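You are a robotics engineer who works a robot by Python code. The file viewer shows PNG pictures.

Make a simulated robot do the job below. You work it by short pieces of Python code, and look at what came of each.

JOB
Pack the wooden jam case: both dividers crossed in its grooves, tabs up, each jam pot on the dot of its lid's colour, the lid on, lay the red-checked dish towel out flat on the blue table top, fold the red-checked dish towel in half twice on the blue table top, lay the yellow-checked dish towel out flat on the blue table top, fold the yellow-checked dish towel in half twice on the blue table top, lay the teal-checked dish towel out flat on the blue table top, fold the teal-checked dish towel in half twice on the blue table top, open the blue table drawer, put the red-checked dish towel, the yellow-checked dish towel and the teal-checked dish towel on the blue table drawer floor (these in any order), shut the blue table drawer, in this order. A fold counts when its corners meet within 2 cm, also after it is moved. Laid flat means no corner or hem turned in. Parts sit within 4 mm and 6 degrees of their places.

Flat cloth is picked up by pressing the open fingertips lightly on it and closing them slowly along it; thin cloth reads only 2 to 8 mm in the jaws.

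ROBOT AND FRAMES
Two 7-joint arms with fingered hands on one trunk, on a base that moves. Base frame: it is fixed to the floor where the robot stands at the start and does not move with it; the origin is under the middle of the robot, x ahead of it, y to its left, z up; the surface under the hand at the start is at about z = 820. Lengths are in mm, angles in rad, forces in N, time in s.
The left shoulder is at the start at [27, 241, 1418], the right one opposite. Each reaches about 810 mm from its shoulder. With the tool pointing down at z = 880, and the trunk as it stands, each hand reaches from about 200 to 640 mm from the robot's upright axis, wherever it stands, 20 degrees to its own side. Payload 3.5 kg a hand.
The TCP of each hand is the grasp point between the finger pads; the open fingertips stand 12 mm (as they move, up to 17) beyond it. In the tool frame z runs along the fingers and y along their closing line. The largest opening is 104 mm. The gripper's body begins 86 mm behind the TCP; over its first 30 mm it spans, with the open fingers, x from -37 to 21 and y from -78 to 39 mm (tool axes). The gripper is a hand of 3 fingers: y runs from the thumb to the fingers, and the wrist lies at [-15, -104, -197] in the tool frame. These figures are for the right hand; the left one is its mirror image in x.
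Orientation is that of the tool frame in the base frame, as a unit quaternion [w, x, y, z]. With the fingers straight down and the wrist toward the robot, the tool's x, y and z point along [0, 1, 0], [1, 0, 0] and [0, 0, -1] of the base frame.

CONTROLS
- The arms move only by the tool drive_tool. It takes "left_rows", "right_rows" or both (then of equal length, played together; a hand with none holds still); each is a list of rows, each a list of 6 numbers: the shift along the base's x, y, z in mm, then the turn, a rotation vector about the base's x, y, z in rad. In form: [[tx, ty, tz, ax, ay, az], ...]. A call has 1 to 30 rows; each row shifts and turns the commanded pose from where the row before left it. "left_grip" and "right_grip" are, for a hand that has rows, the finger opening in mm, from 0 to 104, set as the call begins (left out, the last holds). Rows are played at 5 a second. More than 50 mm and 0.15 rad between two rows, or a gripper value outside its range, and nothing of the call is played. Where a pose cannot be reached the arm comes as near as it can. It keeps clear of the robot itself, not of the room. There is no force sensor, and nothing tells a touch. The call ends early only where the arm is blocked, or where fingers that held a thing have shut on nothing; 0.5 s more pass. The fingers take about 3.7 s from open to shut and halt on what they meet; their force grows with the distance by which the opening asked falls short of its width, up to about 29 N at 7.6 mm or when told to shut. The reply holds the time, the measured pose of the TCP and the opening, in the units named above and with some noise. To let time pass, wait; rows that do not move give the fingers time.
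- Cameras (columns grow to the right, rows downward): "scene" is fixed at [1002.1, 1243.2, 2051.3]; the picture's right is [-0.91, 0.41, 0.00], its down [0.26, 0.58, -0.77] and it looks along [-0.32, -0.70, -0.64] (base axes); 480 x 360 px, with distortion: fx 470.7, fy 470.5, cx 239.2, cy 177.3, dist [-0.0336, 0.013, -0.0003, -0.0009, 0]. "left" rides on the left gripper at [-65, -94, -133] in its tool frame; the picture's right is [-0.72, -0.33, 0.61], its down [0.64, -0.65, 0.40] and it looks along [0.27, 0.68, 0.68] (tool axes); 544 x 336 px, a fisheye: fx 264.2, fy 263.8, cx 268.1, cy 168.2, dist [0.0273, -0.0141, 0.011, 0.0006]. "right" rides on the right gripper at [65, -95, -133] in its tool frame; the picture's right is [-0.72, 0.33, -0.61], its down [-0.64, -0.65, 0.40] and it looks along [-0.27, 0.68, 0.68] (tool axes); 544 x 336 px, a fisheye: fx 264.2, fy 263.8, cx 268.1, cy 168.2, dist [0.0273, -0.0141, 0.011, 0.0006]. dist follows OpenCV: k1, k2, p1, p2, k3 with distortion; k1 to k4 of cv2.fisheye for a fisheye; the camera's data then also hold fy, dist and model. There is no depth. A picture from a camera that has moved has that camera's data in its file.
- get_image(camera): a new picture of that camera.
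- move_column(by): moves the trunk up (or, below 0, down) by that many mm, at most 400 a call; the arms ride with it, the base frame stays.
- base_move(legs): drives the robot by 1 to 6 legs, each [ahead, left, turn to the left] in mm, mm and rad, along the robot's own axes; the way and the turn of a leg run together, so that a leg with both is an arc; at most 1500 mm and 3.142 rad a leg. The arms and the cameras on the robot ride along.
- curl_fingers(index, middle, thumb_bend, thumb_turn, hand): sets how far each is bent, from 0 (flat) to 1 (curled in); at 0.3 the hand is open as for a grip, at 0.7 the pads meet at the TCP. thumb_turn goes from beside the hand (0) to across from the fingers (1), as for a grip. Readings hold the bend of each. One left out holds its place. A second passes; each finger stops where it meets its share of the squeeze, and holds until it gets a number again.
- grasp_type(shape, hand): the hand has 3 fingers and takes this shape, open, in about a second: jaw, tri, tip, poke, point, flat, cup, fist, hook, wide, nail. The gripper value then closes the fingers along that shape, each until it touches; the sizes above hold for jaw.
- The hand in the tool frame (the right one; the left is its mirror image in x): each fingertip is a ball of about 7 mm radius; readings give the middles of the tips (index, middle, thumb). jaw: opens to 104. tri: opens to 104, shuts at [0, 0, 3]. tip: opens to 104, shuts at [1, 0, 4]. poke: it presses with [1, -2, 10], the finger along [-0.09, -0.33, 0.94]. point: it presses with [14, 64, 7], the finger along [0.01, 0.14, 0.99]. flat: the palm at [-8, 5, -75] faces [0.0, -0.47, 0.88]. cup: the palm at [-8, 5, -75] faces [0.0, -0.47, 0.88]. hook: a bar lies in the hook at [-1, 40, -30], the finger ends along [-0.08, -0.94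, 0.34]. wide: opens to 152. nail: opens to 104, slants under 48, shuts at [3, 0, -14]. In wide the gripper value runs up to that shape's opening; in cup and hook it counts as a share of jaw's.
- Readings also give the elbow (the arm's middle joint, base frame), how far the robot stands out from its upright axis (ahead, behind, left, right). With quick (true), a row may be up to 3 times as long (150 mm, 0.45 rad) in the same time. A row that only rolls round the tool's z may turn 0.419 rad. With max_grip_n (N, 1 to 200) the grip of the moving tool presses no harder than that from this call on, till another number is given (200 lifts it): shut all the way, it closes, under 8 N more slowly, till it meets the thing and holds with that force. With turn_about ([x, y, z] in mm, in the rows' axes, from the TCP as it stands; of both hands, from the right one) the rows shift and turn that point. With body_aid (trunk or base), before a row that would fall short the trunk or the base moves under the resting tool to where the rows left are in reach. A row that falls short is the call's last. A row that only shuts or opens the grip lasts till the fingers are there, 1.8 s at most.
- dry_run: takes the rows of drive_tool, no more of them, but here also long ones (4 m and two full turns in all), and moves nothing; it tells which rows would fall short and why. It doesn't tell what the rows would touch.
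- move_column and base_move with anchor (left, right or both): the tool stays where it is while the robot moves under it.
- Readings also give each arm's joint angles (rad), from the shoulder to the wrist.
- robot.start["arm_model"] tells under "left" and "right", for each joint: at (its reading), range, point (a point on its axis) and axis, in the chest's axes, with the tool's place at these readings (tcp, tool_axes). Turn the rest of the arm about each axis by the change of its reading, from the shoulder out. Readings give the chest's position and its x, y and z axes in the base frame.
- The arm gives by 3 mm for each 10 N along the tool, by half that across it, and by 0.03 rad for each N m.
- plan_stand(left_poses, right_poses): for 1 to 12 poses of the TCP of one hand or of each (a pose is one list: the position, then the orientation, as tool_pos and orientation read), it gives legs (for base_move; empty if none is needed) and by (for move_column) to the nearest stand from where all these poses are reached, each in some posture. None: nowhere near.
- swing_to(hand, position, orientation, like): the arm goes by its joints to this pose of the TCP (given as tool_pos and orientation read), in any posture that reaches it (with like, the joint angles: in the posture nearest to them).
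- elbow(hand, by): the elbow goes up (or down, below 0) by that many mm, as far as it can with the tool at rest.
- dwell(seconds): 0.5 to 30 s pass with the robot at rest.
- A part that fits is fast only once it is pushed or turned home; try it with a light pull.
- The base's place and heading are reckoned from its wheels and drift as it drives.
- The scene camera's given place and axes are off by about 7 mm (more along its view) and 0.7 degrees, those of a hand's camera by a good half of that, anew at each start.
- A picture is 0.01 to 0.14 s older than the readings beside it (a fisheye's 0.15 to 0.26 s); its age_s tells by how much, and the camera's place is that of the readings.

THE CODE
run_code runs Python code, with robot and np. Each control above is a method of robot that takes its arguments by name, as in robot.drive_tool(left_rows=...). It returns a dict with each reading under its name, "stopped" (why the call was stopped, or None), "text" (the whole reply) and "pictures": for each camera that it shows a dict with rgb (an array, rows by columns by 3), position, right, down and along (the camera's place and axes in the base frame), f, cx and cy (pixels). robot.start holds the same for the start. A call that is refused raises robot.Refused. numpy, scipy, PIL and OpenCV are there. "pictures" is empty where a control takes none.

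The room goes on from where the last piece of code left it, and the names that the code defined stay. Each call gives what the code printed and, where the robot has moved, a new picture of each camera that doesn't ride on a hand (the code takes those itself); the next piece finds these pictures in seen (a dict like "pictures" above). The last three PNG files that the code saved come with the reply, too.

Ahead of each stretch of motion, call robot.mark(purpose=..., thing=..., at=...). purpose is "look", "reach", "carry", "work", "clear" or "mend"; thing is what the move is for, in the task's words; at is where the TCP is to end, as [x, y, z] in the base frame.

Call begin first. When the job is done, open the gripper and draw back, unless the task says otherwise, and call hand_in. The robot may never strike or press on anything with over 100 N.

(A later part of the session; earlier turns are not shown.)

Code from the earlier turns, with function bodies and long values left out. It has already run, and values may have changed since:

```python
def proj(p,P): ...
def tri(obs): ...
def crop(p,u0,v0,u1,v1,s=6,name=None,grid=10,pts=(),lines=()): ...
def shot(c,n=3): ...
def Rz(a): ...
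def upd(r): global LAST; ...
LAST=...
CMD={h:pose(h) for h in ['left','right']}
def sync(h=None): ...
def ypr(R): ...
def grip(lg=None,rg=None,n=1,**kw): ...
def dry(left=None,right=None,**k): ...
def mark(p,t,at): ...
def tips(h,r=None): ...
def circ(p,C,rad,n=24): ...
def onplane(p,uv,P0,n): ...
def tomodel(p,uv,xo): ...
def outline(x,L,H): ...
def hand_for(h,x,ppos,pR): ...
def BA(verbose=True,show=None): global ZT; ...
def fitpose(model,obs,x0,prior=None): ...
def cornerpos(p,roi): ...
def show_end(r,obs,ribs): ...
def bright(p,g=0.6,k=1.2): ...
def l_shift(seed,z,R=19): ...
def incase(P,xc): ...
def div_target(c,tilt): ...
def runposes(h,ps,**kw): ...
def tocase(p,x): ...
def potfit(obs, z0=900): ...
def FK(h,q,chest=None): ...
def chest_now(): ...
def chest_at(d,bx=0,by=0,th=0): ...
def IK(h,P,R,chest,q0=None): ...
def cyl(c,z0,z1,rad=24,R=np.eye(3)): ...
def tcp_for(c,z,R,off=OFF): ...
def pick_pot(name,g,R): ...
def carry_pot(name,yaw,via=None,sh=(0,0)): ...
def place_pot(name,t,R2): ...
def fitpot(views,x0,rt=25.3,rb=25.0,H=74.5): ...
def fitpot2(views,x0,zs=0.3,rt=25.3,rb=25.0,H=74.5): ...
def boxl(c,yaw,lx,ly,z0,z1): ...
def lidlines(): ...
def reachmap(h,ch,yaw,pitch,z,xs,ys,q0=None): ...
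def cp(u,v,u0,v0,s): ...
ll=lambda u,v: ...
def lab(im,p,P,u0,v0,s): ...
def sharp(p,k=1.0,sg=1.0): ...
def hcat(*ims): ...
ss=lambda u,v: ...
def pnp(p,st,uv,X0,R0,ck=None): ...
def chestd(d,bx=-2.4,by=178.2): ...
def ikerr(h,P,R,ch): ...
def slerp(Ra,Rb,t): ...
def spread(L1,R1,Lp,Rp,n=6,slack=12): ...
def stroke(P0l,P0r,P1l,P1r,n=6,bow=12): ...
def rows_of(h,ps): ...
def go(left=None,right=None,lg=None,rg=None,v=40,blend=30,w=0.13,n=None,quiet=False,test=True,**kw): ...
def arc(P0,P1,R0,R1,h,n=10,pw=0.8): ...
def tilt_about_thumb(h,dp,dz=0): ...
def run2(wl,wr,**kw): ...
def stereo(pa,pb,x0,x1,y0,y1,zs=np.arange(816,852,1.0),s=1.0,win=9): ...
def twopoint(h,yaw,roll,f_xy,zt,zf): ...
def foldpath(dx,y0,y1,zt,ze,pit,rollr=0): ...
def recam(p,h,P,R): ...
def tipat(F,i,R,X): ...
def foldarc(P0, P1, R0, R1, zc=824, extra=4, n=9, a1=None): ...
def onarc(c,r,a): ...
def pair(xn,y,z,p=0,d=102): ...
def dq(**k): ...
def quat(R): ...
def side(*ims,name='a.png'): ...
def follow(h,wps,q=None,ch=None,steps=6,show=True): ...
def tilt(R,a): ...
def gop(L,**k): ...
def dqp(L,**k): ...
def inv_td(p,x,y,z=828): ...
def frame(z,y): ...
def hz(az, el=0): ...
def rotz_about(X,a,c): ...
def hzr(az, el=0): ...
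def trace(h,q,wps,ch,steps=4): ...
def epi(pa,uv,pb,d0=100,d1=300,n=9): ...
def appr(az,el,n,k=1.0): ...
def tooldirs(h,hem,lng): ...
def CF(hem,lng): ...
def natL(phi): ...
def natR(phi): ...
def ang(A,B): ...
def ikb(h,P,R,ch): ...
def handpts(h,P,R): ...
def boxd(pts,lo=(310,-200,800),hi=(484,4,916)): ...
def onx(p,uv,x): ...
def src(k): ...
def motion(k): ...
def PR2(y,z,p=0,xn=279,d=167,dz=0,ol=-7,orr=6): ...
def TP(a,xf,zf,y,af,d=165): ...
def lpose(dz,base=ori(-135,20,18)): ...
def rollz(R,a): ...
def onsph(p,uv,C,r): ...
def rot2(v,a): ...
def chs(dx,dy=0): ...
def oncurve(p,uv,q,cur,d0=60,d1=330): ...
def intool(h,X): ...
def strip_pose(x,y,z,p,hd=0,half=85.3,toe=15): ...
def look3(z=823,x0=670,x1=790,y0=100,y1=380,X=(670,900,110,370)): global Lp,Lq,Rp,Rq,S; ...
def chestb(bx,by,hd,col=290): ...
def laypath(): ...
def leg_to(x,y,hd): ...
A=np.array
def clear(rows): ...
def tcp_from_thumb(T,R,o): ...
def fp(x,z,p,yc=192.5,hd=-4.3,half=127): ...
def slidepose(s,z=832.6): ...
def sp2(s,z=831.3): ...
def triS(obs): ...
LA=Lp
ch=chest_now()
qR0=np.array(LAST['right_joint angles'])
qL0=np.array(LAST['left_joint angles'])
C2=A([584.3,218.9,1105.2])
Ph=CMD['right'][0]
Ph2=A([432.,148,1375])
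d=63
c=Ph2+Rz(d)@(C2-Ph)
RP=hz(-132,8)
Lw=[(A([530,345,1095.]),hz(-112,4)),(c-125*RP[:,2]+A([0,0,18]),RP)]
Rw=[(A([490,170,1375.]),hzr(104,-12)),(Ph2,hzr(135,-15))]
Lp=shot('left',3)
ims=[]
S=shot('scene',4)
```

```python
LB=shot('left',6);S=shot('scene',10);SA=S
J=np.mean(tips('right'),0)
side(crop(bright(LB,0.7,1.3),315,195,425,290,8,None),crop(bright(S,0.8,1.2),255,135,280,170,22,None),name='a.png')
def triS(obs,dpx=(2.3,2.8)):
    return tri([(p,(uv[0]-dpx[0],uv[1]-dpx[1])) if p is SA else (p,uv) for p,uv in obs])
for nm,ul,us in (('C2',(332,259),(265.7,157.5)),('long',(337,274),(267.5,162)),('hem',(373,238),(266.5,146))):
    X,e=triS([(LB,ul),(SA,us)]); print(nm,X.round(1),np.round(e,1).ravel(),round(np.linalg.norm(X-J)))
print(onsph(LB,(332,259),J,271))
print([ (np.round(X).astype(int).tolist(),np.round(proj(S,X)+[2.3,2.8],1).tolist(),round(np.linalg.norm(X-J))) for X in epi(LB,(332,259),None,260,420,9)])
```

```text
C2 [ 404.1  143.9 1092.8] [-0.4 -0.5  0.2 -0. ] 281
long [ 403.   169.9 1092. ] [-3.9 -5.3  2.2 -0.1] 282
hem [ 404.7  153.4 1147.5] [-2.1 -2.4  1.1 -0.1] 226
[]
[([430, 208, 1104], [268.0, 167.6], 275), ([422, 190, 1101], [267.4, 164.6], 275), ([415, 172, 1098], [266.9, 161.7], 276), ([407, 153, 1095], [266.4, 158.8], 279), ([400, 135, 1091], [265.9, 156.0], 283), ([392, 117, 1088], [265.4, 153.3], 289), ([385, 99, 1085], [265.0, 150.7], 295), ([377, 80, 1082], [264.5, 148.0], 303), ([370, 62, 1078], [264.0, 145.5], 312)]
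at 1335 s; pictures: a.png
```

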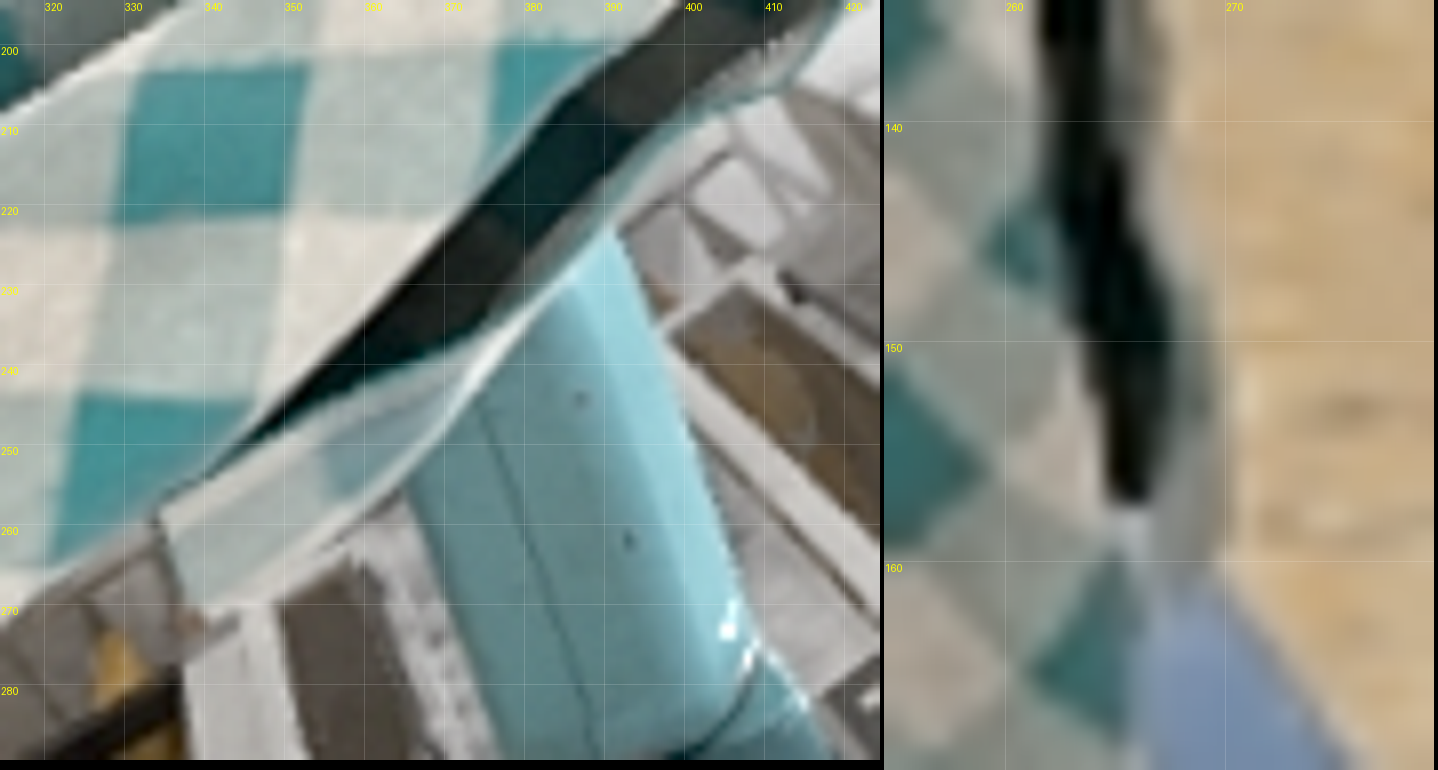

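```python
for nm,ul,us in (('C2',(334,258.5),(266.8,162)),('d top',(352.5,202),(254,150.5)),('d right',(349.5,221),(258.8,155.5)),('d bot',(328,222.5),(255,159.5)),('d left',(331,203),(250.3,154.5)),
                 ('e left',(324,243.5),(261,165)),('e top',(345.5,244),(265.3,159.5)),('e bot',(320,265),(266,168.5)),('f left',(270,285),(262.7,183)),('tip',(237,323),(269,195)),
                 ('hem bend',(414,205),(265.5,132)),('hem2',(373,237.5),(267.3,149))):
    X,e=triS([(LB,ul),(SA,us)]); print(nm,X.round(1),np.round(e,1).ravel(),round(np.linalg.norm(X-J)))
print(LB['position'])
```

```text
C2 [ 416.7  176.4 1100.6] [-0.5 -0.5  0.2 -0. ] 274
d top [ 455.7  161.4 1150.6] [-1.8 -1.5  0.8 -0.2] 224
d right [ 444.7  175.7 1136.6] [-2.  -1.8  0.9 -0.2] 238
d bot [ 453.5  165.6 1116.2] [-1.8 -1.5  0.7 -0.3] 258
d left [ 465.4  151.7 1130.5] [-1.  -0.7  0.4 -0.2] 245
e left [ 441.5  184.8 1102.6] [-1.2 -1.1  0.5 -0.1] 273
e top [ 427.3  185.2 1120.7] [-0.6 -0.7  0.3 -0.1] 254
e bot [ 425.9  191.5 1087.3] [-1.1 -1.1  0.5 -0.1] 288
f left [ 436.5  193.3 1030.2] [-1.7 -1.4  0.7 -0.2] 345
tip [410.4 191.  963.4] [-0.4 -0.3  0.2 -0.1] 412
hem bend [ 411.   157.4 1207.3] [-3.  -3.3  1.6 -0.1] 166
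hem2 [ 411.1  169.4 1147.8] [-1.6 -1.9  0.8 -0.1] 226
[ 527.25  445.55 1146.18]
at 1335 s; pictures: none, as the robot has not moved
```

```python
crop(bright(LA,0.6,1.3),240,205,440,336,8,'a.png')
JA=A([549.2,191.4,1375.2])
pts={}
for nm,ul,us in (('C2',(350,222),(223.3,182.4)),('long1',(350.5,231),(227,182.8)),('long2',(351.5,243),(234.5,184.3)),('long3',(358,253),(238,184.5)),('pleat',(372,290),(242.5,178)),
                 ('b right',(337,266),(228.5,184)),('b bot',(311,263),(225,187.5)),('c left',(340,284),(231,188)),('c top',(345,274),(235.5,184.7)),('c right',(356,283),(240,189)),('c bot',(350,292),(235,191)),('d left',(360,296),(242.5,185.5)),('d bot',(367,301),(245.5,189.5))):
    X,e=triS([(LA,ul),(SA,us)]); Y=Rz(63)@(X-JA)+A([431.2,148.9,1375.4]); pts[nm]=X; print(nm,X.round(1),np.round(e,1).ravel(),'->',Y.round())
```

```text
C2 [ 588.1  212.6 1103.4] [-2.  -0.2  0.3 -0.8] -> [ 430.  193. 1104.]
long1 [ 576.5  214.5 1098.7] [-1.7 -0.2  0.2 -0.6] -> [ 423.  184. 1099.]
long2 [ 556.9  228.  1095.4] [-1.4 -0.2  0.2 -0.5] -> [ 402.  172. 1096.]
long3 [ 544.  229. 1094.] [-3.9 -0.6  0.6 -1.3] -> [ 395.  161. 1094.]
pleat [ 508.3  186.8 1076.4] [-3.8 -0.9  0.7 -1.3] -> [ 417.  110. 1077.]
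b right [ 558.7  179.5 1054.7] [ 1.6  0.2 -0.2  0.6] -> [ 446.  152. 1055.]
b bot [ 575.6  183.9 1034.9] [ 9.4  0.5 -0.8  3.9] -> [ 450.  169. 1035.]
c left [ 543.4  172.  1036.7] [-4.8 -0.8  0.7 -1.9] -> [ 446.  135. 1037.]
c top [ 539.8  196.  1061.7] [-0.7 -0.1  0.1 -0.3] -> [ 423.  143. 1062.]
c right [ 525.9  212.7 1064.6] [-10.   -2.1   1.6  -3.4] -> [ 402.  138. 1065.]
c bot [ 530.   185.8 1041. ] [-12.3  -2.6   2.1  -4.5] -> [ 427.  129. 1041.]
d left [ 511.1  197.7 1059.2] [-7.5 -1.7  1.3 -2.6] -> [ 408.  118. 1059.]
d bot [ 504.2  216.7 1063.5] [-14.9  -3.9   2.7  -4.7] -> [ 388.  120. 1064.]
at 1335 s; pictures: a.png
```

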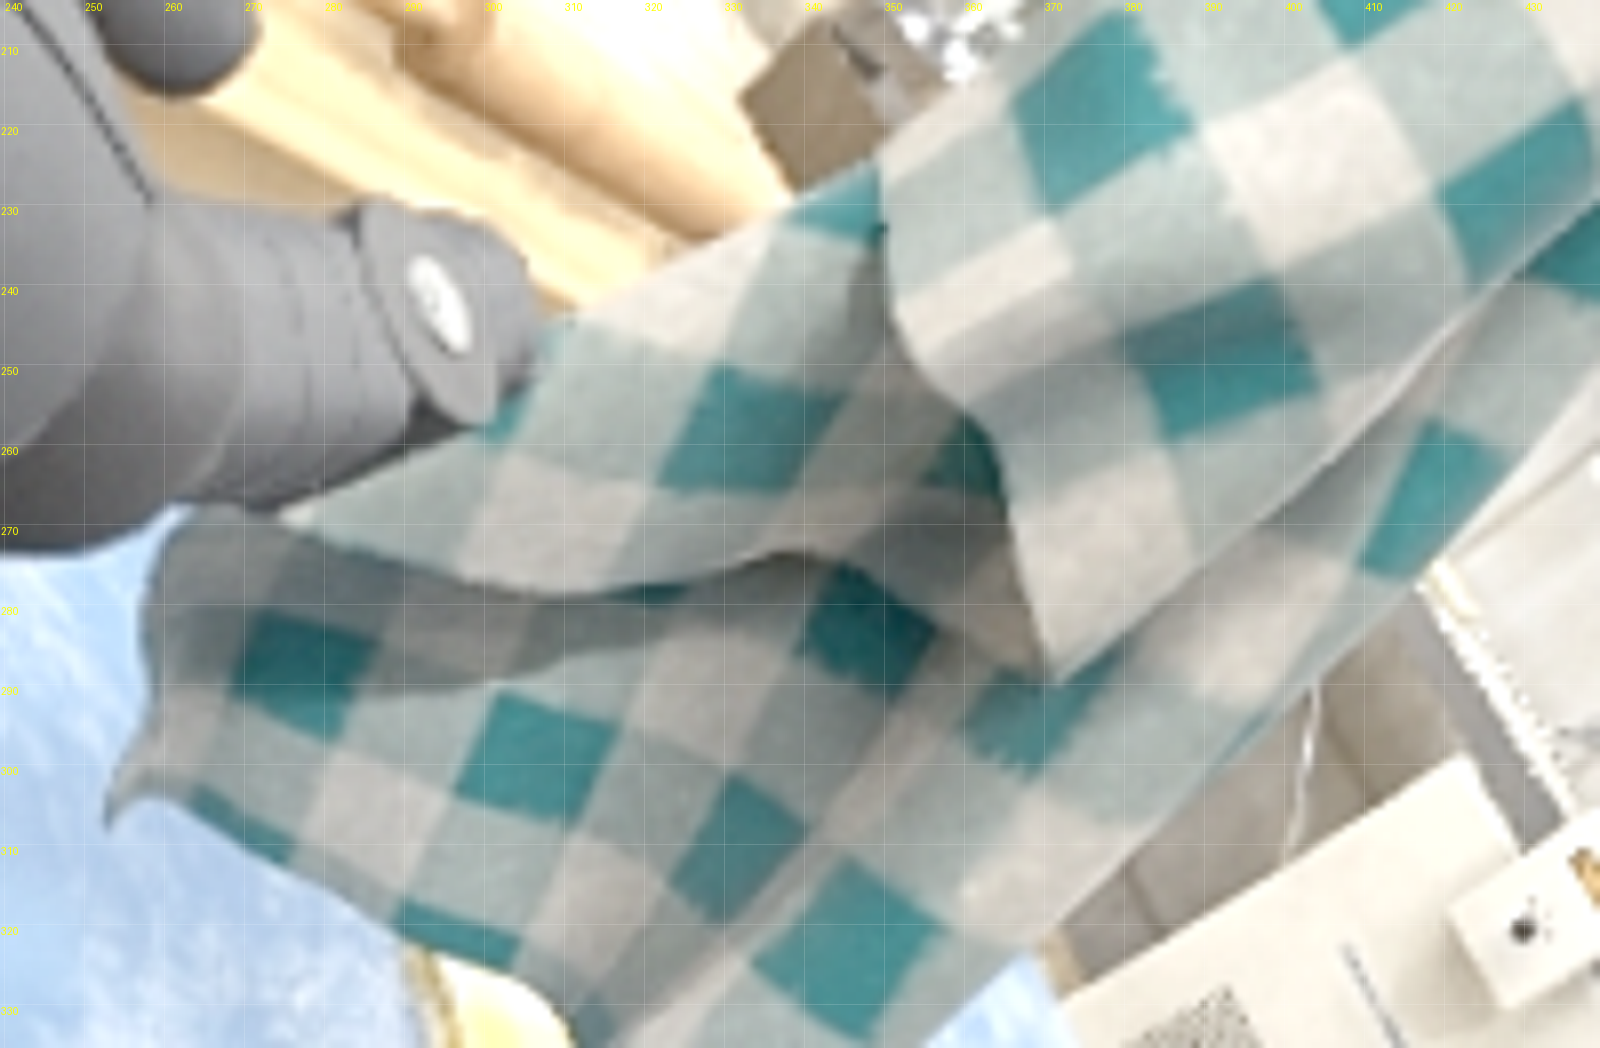

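```python
def hup(az,el):
    a=np.radians(az); e=np.radians(el); d=A([np.cos(a),np.sin(a),0.])
    return frame(d*np.cos(e)+A([0,0,np.sin(e)]), d*np.sin(e)-A([0,0,np.cos(e)]))
ch=chest_now(); qL0=np.array(LAST['left_joint angles']); qR0=np.array(LAST['right_joint angles'])
for c,az in (((400,160,1118),-42),((440,170,1118),-50),((490,195,1118),-65),((520,215,1118),-90)):
    for el in (35,50,65):
        R=hup(az,el); c=A(c,float)
        oo=trace('left',qL0,[CMD['left'],(c-90*R[:,2],R),(c,R)],ch,steps=12)
        print(c,az,el,round(ang(CMD['left'][1],R)),[(x[0].tolist(),round(x[1],1),x[2].round().tolist()) for x in oo][-1],round(oo[0][1],1),(c+R@A([15,-104,-197])).round())
```

```text
[ 400.  160. 1118.] -42 35 96 ([1.1563462411159948, 0.831546900310757, -1.28696823645121, 2.4832699999999996, 2.832339997270329, 0.7188837502268248, 1.3475880408372751], np.float64(54.6), [252.0, 572.0, 1004.0]) 73.2 [ 226.  297. 1090.]
[ 400.  160. 1118.] -42 50 90 ([0.44604550330319254, 0.4982901827466137, -0.7671876674019548, 2.4832699999999996, 2.8323399999173002, 0.49554833101360746, 0.7687380578671642], np.float64(23.8), [152.0, 495.0, 865.0]) 22.0 [ 237.  287. 1034.]
[ 400.  160. 1118.] -42 65 85 ([0.2348110948620497, 0.30976585245902244, -0.6445078774938381, 2.4174094408248905, 2.832339999990417, 0.20649277047890716, 0.5746935789260554], np.float64(0.0), [98.0, 443.0, 835.0]) 0.0 [258. 268. 983.]
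[ 440.  170. 1118.] -50 35 93 ([1.8157616312793963, 0.9939776495892377, -1.8054164814958282, 2.4832699999999996, 2.8323399997781533, 0.5984238464786238, 1.7836889336295803], np.float64(12.3), [252.0, 606.0, 1128.0]) 33.1 [ 286.  330. 1090.]
[ 440.  170. 1118.] -50 50 87 ([0.8034244889338753, 0.8105217774290203, -0.9291013746101219, 2.442916663454581, 2.8323399999998875, 0.44994553579838487, 1.2252579329827953], np.float64(0.0), [206.0, 571.0, 951.0]) 0.0 [ 296.  318. 1034.]
[ 440.  170. 1118.] -50 65 84 ([0.43239351140113064, 0.4707454605585722, -0.6304685532456342, 2.276263270931495, 2.8323399999291823, 0.06979906228135155, 0.8879712203983847], np.float64(0.0), [151.0, 490.0, 863.0]) 0.0 [314. 296. 983.]
[ 490.  195. 1118.] -65 35 88 ([1.5716896084684342, 1.0877158037746784, -1.4706404793147787, 2.1758745509250113, 2.559746775453921, -0.056986609047037076, 2.034204393325222], np.float64(0.0), [227.0, 622.0, 1097.0]) 0.0 [ 383.  389. 1090.]
[ 490.  195. 1118.] -65 50 85 ([0.9323039596329816, 0.8989181360982417, -0.8844156823320436, 2.1074230903488, 2.7935983485983793, -0.14642866520539097, 1.519004366881472], np.float64(0.0), [215.0, 590.0, 986.0]) 0.0 [ 389.  376. 1034.]
[ 490.  195. 1118.] -65 65 83 ([0.6476558323584728, 0.6017021286066369, -0.6157145865087075, 1.983544551771729, 2.8164419398069955, -0.34039330641383886, 1.2638897836140768], np.float64(0.0), [198.0, 525.0, 904.0]) 0.0 [401. 350. 983.]
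[ 520.  215. 1118.] -90 35 85 ([1.2663488268028447, 0.8220877235370745, -0.9424397394098117, 1.5922254906656237, 2.5945262407283565, -0.9798822096307107, 1.8850035458391488], np.float64(0.0), [267.0, 573.0, 1034.0]) 0.0 [ 505.  436. 1090.]
[ 520.  215. 1118.] -90 50 85 ([1.0979321568387777, 0.7385644361301582, -0.8533904754806394, 1.5596842053007656, 2.792099826215194, -0.9534402601937674, 1.652210532843908], np.float64(0.0), [262.0, 555.0, 993.0]) 0.0 [ 505.  421. 1034.]
[ 520.  215. 1118.] -90 65 86 ([0.9045051245444697, 0.54798350472871, -0.6503286190940407, 1.501250913110586, 2.820349769911386, -1.0106086113576689, 1.546622053768587], np.float64(0.0), [255.0, 510.0, 938.0]) 0.0 [505. 393. 983.]
at 1335 s; pictures: none, as the robot has not moved
```

```python
Ph3=A([505.,170,1375]); RH3=hzr(92,-6)
RU=hup(-78,52); cg=A([505.,205,1095])
pre=cg+A([-22,100,-12])
Lw=[(A([505,315,1095.]),slerp(CMD['left'][1],RU,0.5)),(pre,RU)]
Rw=[(A([470,158,1375.]),hzr(113,-10)),(Ph3,RH3)]
print(dq(left=Lw,right=Rw,v=16)); follow('left',Lw);follow('right',Rw)
mark('reach','teal-checked dish towel',cg)
go(left=Lw,right=Rw,v=14,w=0.08,blend=20)
upd(robot.dwell(seconds=4))
LC=shot('left',4);S=shot('scene',8);SA=S
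crop(bright(LC,0.8,1.1),150,30,500,336,4,'b.png')
crop(bright(S,0.8,1.2),215,130,295,230,10,'a.png')
```

```text
every row is in reach
   [ 505.  315. 1095.] [ 0.96  0.78 -0.6   1.36  2.74 -1.25  0.91] 0.0 [237. 568. 978.]
   [ 483.  305. 1083.] [ 0.64  0.95 -0.5   1.79  2.83 -0.88  1.53] 0.0 [167. 606. 969.]
   [ 470.  158. 1375.] [ 1.79  0.28 -0.54  1.45  1.65 -1.19  1.34] 0.0 [ 359. -181. 1158.]
   [ 505.  170. 1375.] [ 1.8   0.32 -0.65  1.66  1.19 -1.08  1.83] 0.0 [ 356. -191. 1157.]
t 1339.6 rows 20 stopped None
left [ 483.4  305.1 1082.6] [ -77.7  -38.3 -179.9] w 22.9 err [ 0.4  0.1 -0.4] [ 0.3 -0.1  0.2] q [0.52, 0.73, -0.2, 1.79, 2.48, -1.0, 1.81] elb [163.0, 565.0, 918.0]
right [ 504.3  171.1 1375.6] [ 1.9  0.1 83.9] w 0.0 err [-0.7  1.1  0.6] [-0.1 -0.1 -0.1] q [1.83, 0.35, -0.7, 1.66, 1.21, -1.04, 1.84] elb [353.0, -198.0, 1164.0]
at 1344 s; pictures: scene, b.png, a.png
```

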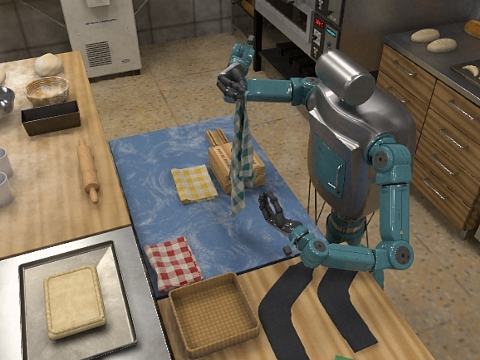

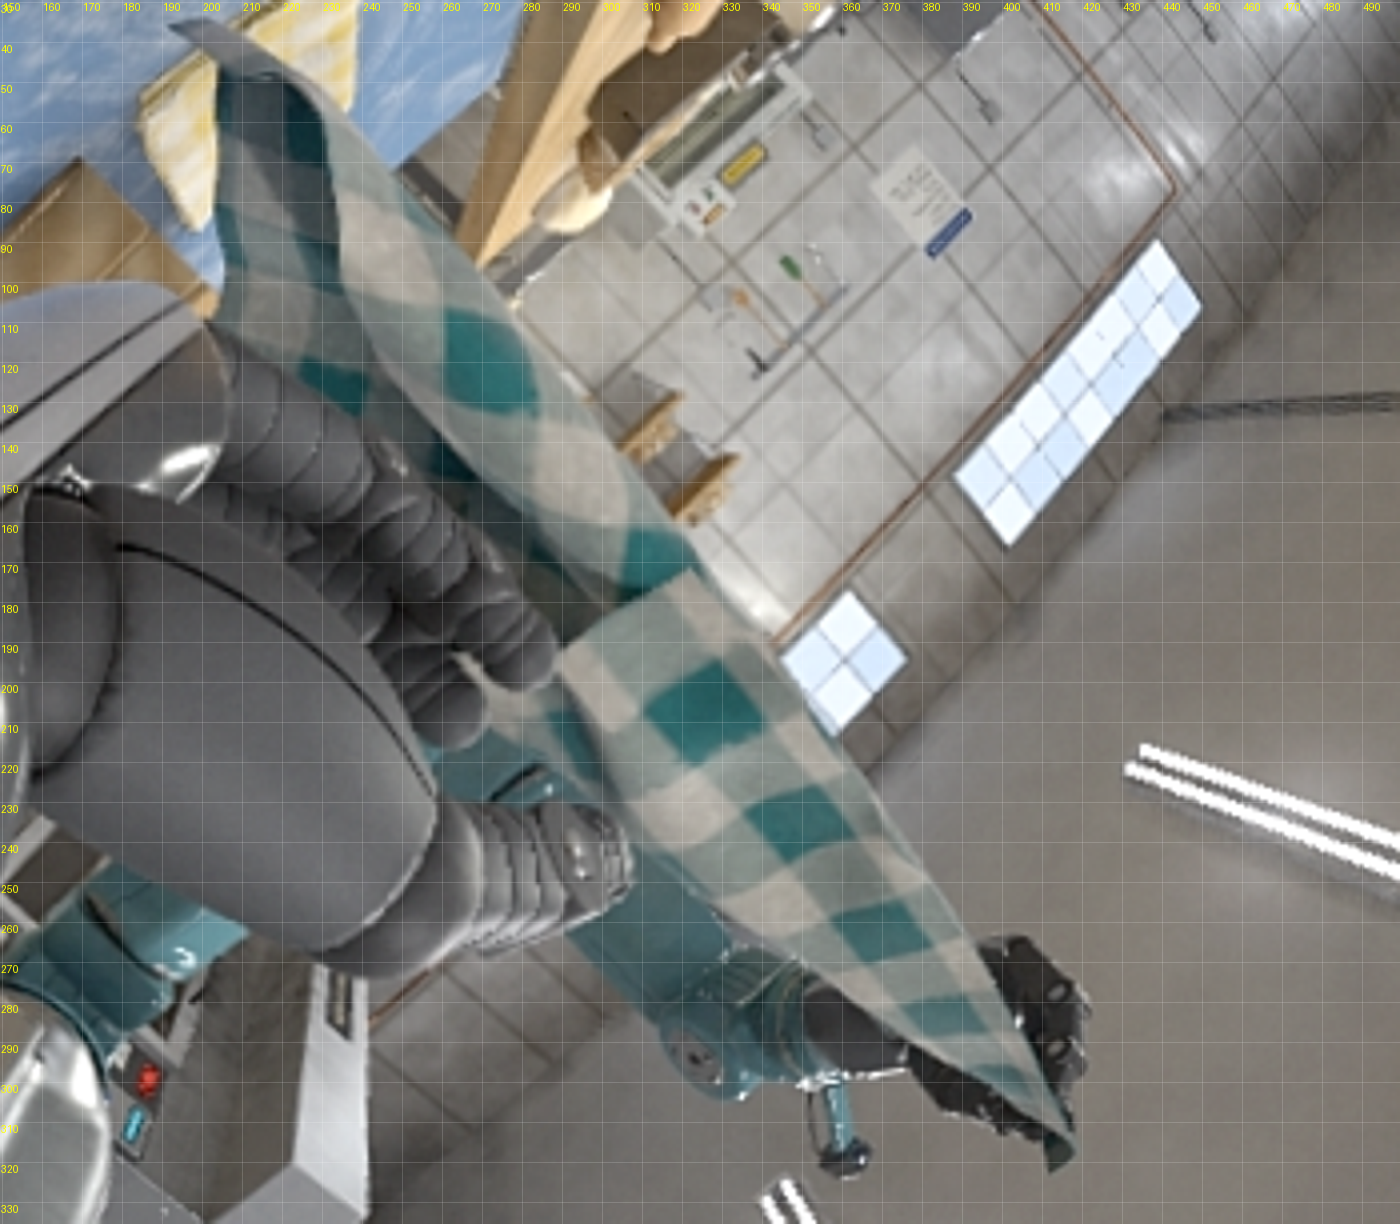

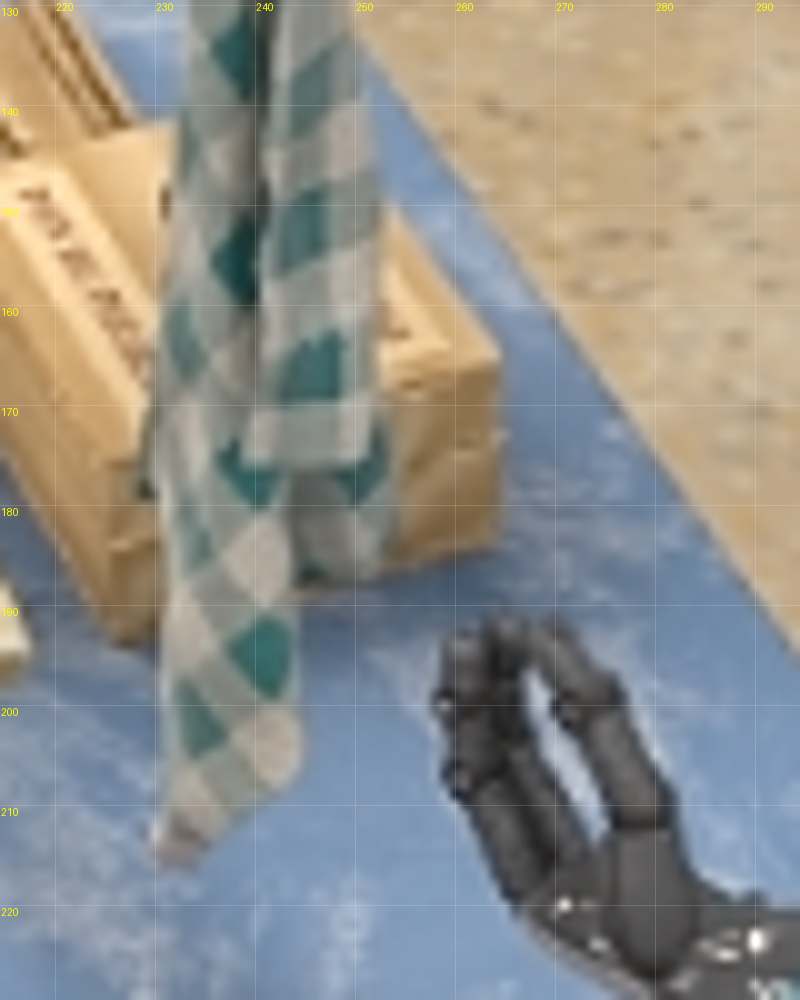

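```python
J=np.mean(tips('right'),0)
print([np.round(proj(S,t)+[2.3,2.8],1) for t in tips('left')])
for nm,ul,us in (('C2',(322.5,171.5),(238.3,175.2)),('edge1',(316,175.5),(241.5,175.7)),('edge2',(297,187),(248.3,176)),('edge end',(288,191),(250.7,175.5)),
                 ('dk a',(328,193.5),(242,170)),('dk b',(311,206),(248.5,169.7)),('dk c',(323,220),(248.5,162.5)),('dk d',(341,207),(243,164.5)),
                 ('pleat dk bot',(307,163),(240,180.5)),('pleat dk2 top',(284,130),(242,191)),('pleat dk2 bot',(260,107),(241.5,199.5)),('tip',(192,36),(232,216))):
    X,e=triS([(LC,ul),(SA,us)]); print(nm,X.round(1),np.round(e,1).ravel(),round(np.linalg.norm(X-J)))
side(crop(bright(LC,0.6,1.3),250,130,370,240,8,None),crop(bright(S,0.8,1.2),228,155,258,195,22,None),name='a.png')
```

```text
[array([261.4, 195.1]), array([265.6, 193. ]), array([269.3, 194.1])]
C2 [ 532.2  206.4 1107.7] [ 1.  -2.5  0.7 -0.5] 269
edge1 [ 523.7  210.6 1105.3] [ 0.7 -1.7  0.5 -0.3] 271
edge2 [ 502.   215.  1099.6] [ 0.7 -1.4  0.4 -0.2] 276
edge end [ 492.7  213.1 1096.9] [ 0.6 -1.3  0.4 -0.2] 279
dk a [ 521.   210.1 1127.6] [ 1.  -2.3  0.7 -0.4] 249
dk b [ 499.8  213.3 1123.9] [ 1.1 -2.2  0.7 -0.3] 252
dk c [ 497.8  206.8 1147. ] [ 0.7 -1.4  0.5 -0.2] 228
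dk d [ 519.8  210.9 1148.7] [ 0.3 -0.6  0.2 -0.1] 228
pleat dk bot [ 527.4  211.4 1088.7] [ 1.5 -3.8  1.  -0.7] 288
pleat dk2 top [ 528.7  222.6 1050.8] [ 0.1 -0.4  0.1 -0.1] 327
pleat dk2 bot [ 529.6  225.8 1019.2] [ 1.  -3.5  0.7 -0.7] 359
tip [537.4 161.6 891.6] [ 0.2 -3.5  0.6 -1.1] 483
at 1344 s; pictures: a.png
```

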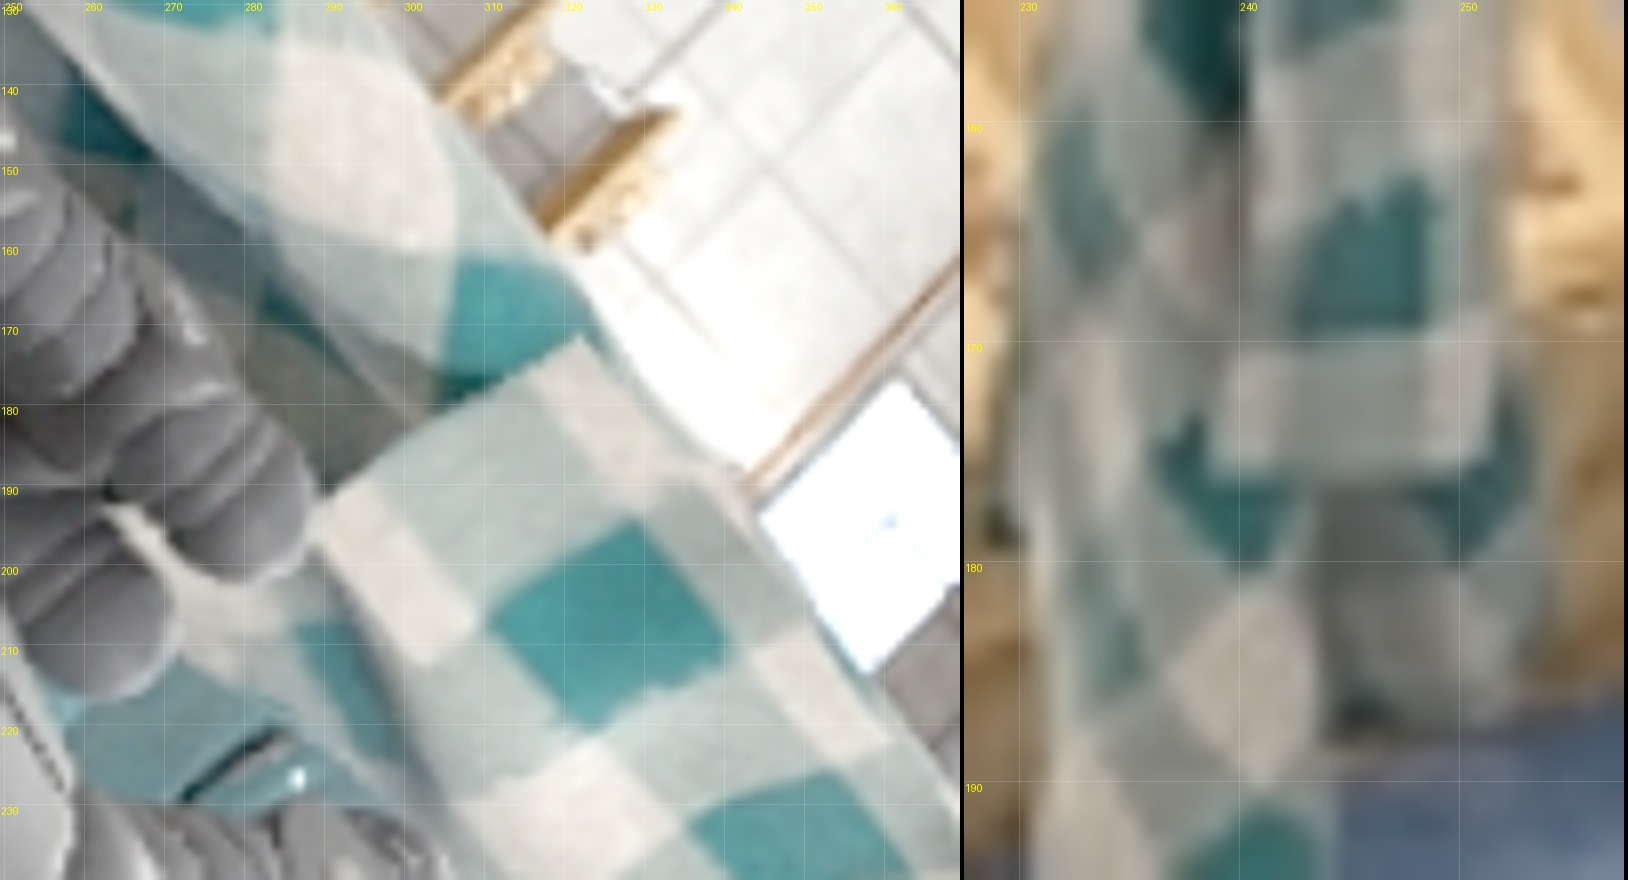

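```python
Rw=[(A([505,160,1300.]),hzr(98,-8)),(A([500,165,1205.]),hzr(105,-10)),(A([470,275,1190.]),hzr(115,-10))]
RP=hz(-118,-10)
Lw=[(A([495,350,1070.]),slerp(CMD['left'][1],RP,0.4)),(A([510,390,1020.]),slerp(CMD['left'][1],RP,0.8)),(A([525,410,965.]),RP)]
print(dq(left=Lw,right=Rw,v=18)); follow('left',Lw);follow('right',Rw)
```

```text
every row is in reach
   [ 495.  350. 1070.] [ 0.74  0.68 -0.16  1.42  2.34 -1.4   1.21] 0.0 [212. 554. 938.]
   [ 510.  390. 1020.] [ 0.93  0.66 -0.16  1.09  2.14 -1.64  0.48] 0.0 [247. 549. 965.]
   [525. 410. 965.] [ 1.    0.63 -0.19  0.87  2.02 -1.69  0.  ] 0.0 [260. 543. 975.]
   [ 505.  160. 1300.] [ 1.62  0.43 -0.69  1.76  1.32 -0.96  1.67] 0.0 [ 347. -222. 1107.]
   [ 500.  165. 1205.] [ 1.4   0.47 -0.71  1.82  1.43 -0.86  1.41] 0.0 [ 332. -233. 1046.]
   [ 470.  275. 1190.] [ 1.44  0.2  -0.84  1.66  1.41 -0.81  1.32] 0.0 [ 355. -151. 1047.]
at 1344 s; pictures: scene
```

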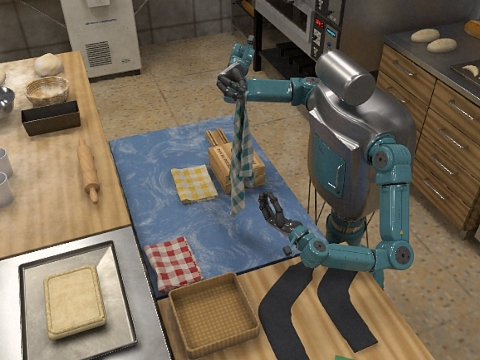

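```python
mark('mend','teal-checked dish towel',[470,275,1190])
r=upd(robot.elbow(hand='right',by=70)); sync()
go(left=Lw[:2],right=Rw[:2],v=16,w=0.1,blend=20)
assert LAST['right_elbow'][2]>1060 and LAST['left_elbow'][2]>915
go(left=Lw[2:],right=Rw[2:],v=12,w=0.08)
upd(robot.dwell(seconds=1))
LD=shot('left',4);S=shot('scene',8);SA=S
crop(bright(LD,0.8,1.1),200,30,544,336,4,'b.png')
crop(bright(S,0.8,1.2),205,140,315,250,9,'a.png')
```

```text
t 1348.8 rows 16 stopped None
left [ 509.6  389.7 1019.9] [-30.6 -13.  -95. ] w 22.9 err [-0.4 -0.3 -0.1] [ 0.3  0.3 -0.2] q [0.93, 0.65, -0.14, 1.09, 2.12, -1.66, 0.49] elb [248.0, 547.0, 964.0]
right [ 499.6  164.8 1205.7] [15.   0.  80.4] w 0.0 err [-0.4 -0.2  0.7] [ 0.4  0.1 -0. ] q [1.7, 0.66, -1.15, 1.82, 1.66, -0.51, 1.42] elb [319.0, -278.0, 1120.0]
t 1351.6 rows 11 stopped None
left [525.8 410.  964.8] [-28.1  -0.3 -79.8] w 22.9 err [ 0.8  0.  -0.2] [ 0.3  0.2 -0.1] q [1.0, 0.62, -0.16, 0.87, 1.98, -1.71, 0.01] elb [263.0, 540.0, 974.0]
right [ 469.7  275.6 1189.8] [24.9  0.1 80.5] w 0.0 err [-0.3  0.6 -0.2] [ 0.5  0.1 -0.1] q [1.7, 0.35, -1.22, 1.66, 1.68, -0.47, 1.34] elb [358.0, -192.0, 1117.0]
at 1355 s; pictures: scene, b.png, a.png
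```

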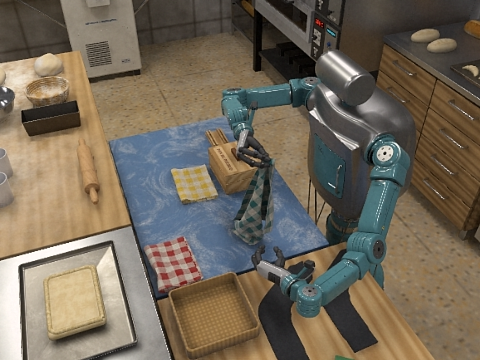

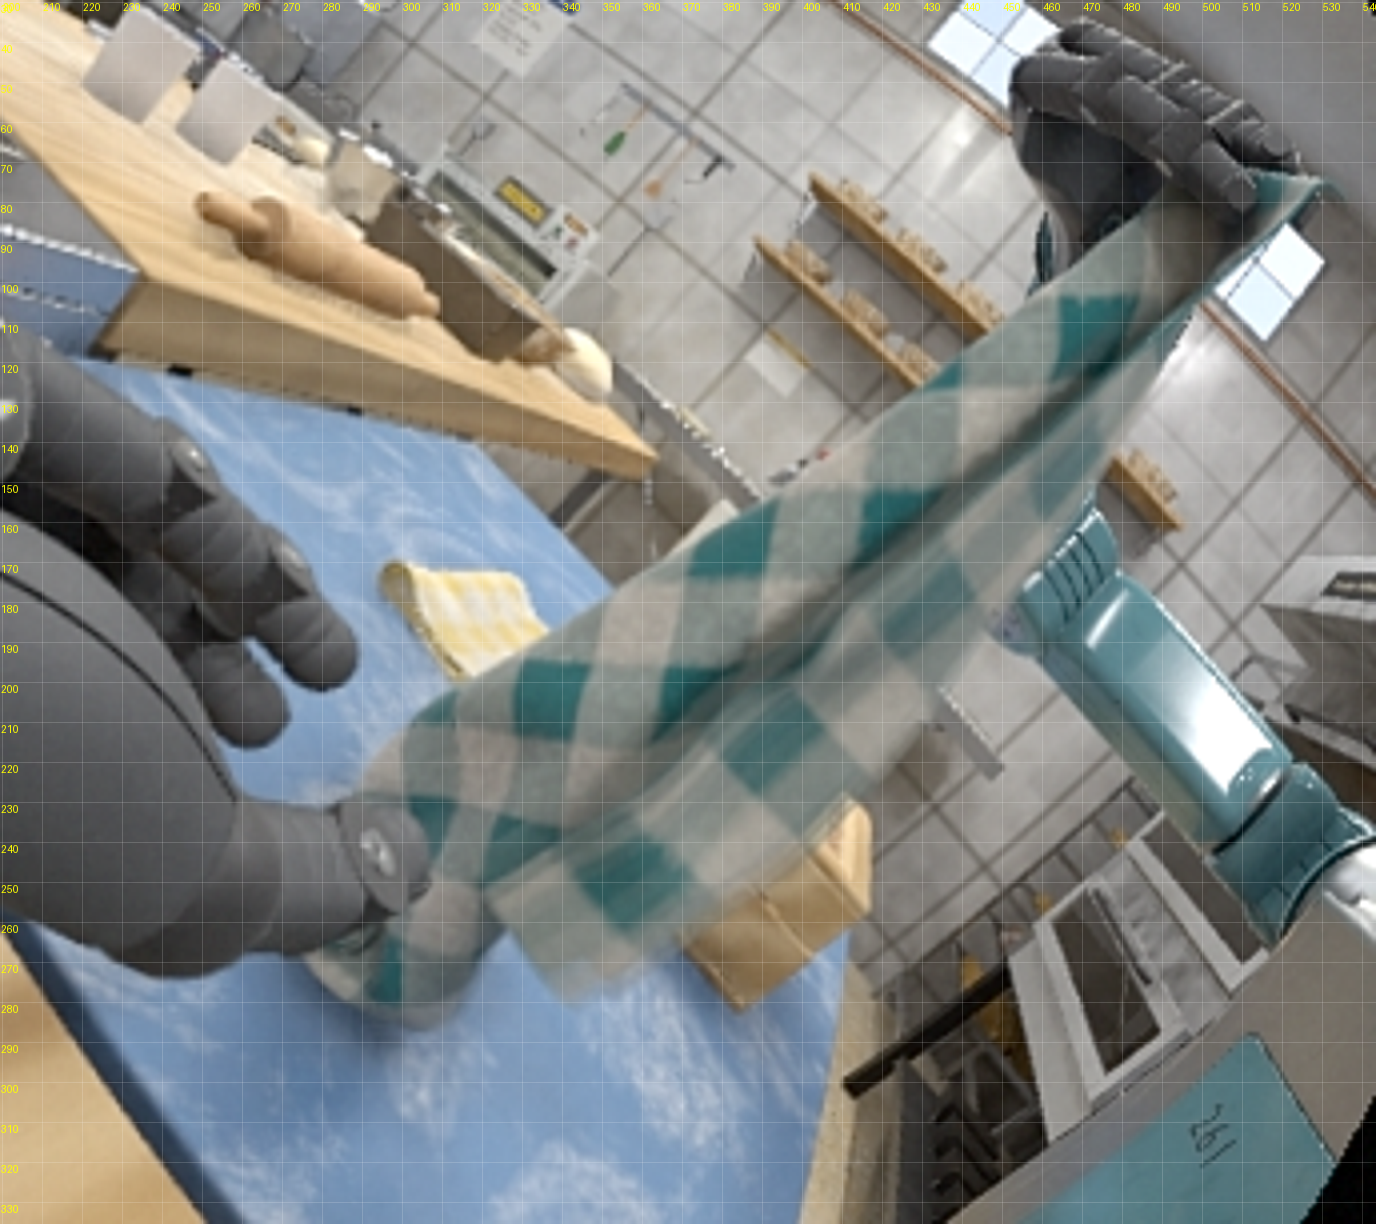

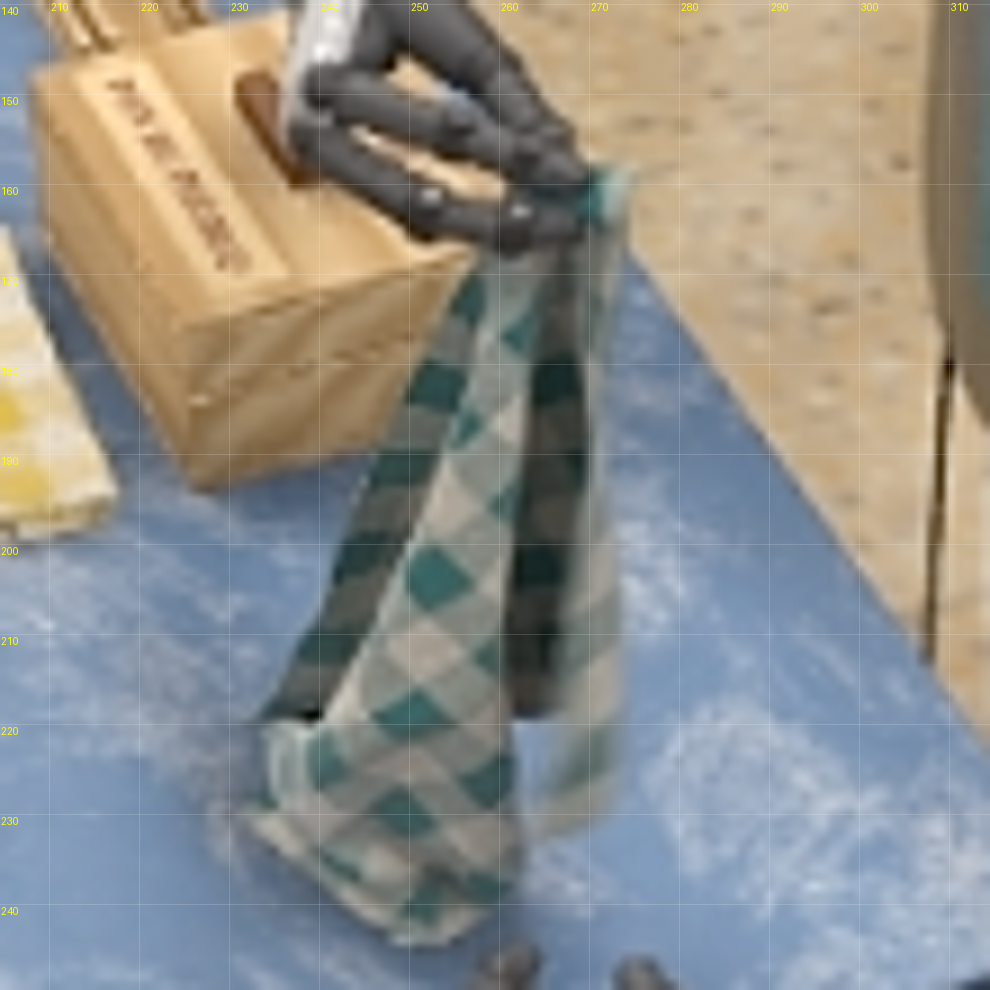

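```python
upd(robot.dwell(seconds=3))
LD=shot('left',4);S=shot('scene',8);SA=S
side(crop(bright(LD,0.6,1.3),280,195,420,300,7,None),crop(bright(S,0.8,1.2),245,200,280,245,17,None),name='a.png')
```

```text
at 1358 s; pictures: scene, a.png
```

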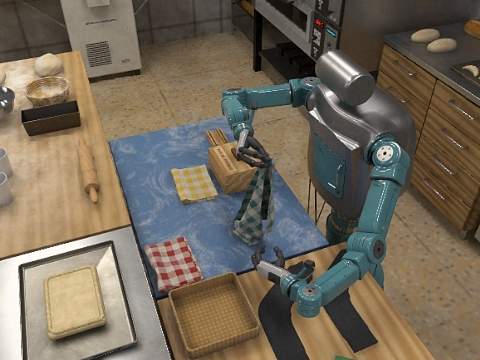

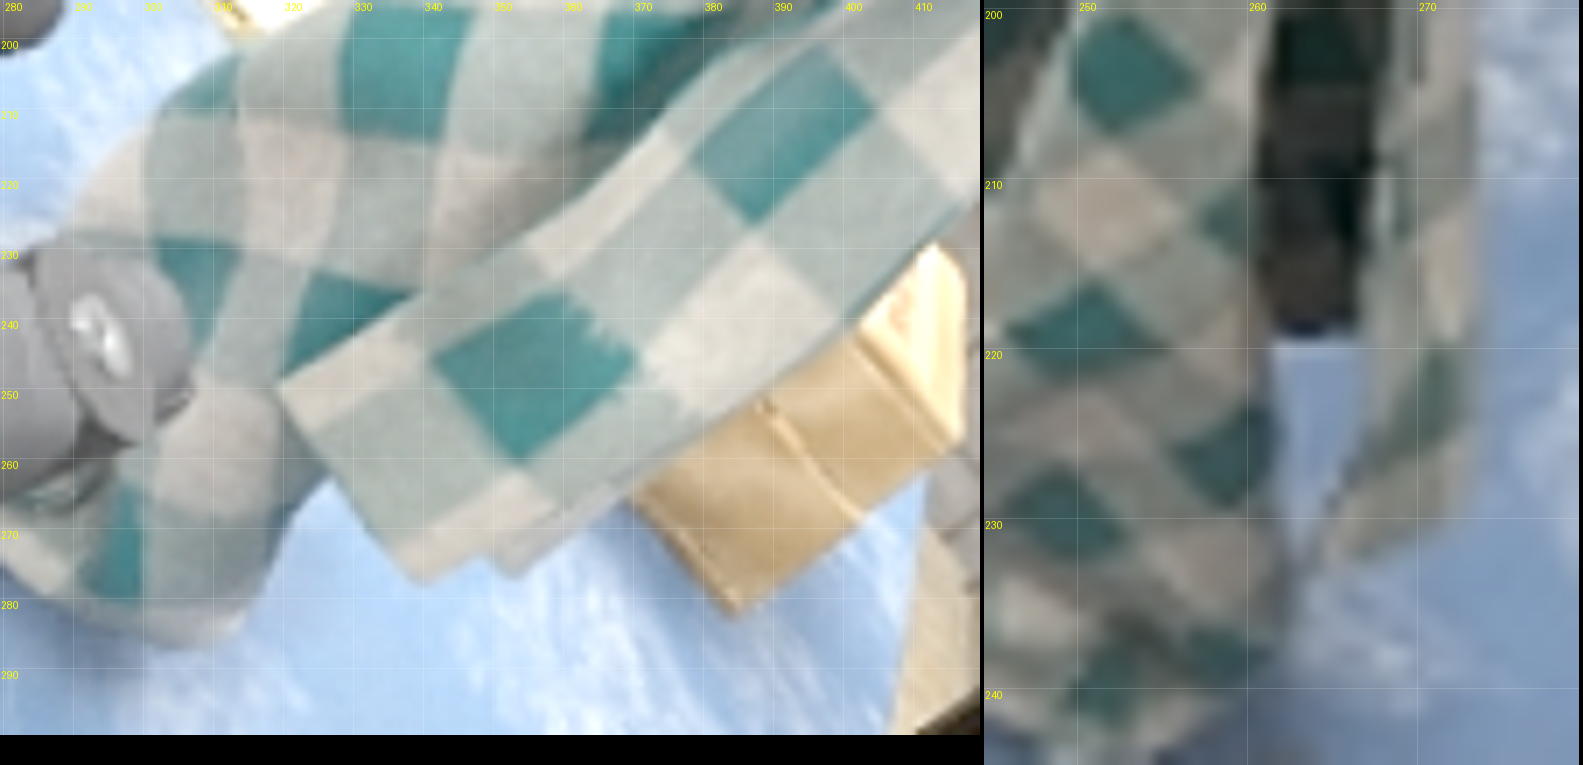

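```python
J=np.mean(tips('right'),0)
for nm,ul,us in (('C2',(319,249.5),(264,233.5)),('edge end',(339,278),(273,229.5)),('dk a',(341,246),(267,227)),('dk b',(353.5,260.5),(271.5,225)),('dk c',(371,245),(272,219)),('dk d',(359,236),(269.5,220)),('hem',(354,228),(267.3,222)),
                 ('body a',(320,250),(258.5,229.5)),('body b',(325,233.5),(255.5,226)),('body c',(312,284),(257,241))):
    X,e=triS([(LD,ul),(SA,us)]); print(nm,X.round(1),np.round(e,1).ravel(),round(np.linalg.norm(X-J)))
print(LD['position'],[np.round(proj(S,t)+[2.3,2.8],1) for t in tips('left')])
crop(bright(S,0.8,1.2),245,230,295,275,17,'a.png')
```

```text
C2 [488.  309.9 918.5] [-0.9 -0.2  0.2 -0.2] 272
edge end [448.2 298.  908.1] [-0.1 -0.   0.  -0. ] 281
dk a [475.1 304.1 937.4] [-0.1 -0.   0.  -0. ] 252
dk b [455.  299.3 934.6] [-0.9 -0.3  0.2 -0.2] 254
dk c [454.8 297.7 960. ] [ 0.4  0.2 -0.1  0.1] 229
dk d [467.4 299.1 959. ] [ 3.3  1.1 -0.8  0.7] 230
hem [478.7 307.3 963. ] [ 2.2  0.7 -0.5  0.5] 227
body a [485.  265.3 895.2] [-1.6 -0.3  0.4 -0.5] 293
body b [495.9 262.6 913.9] [-1.2 -0.2  0.3 -0.3] 276
body c [467.9 247.9 831.5] [-13.5  -3.6   3.6  -4.1] 357
[ 501.04  555.35 1046.46] [array([262.3, 245.5]), array([262.1, 249.9]), array([274.5, 247.7])]
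at 1358 s; pictures: a.png
```

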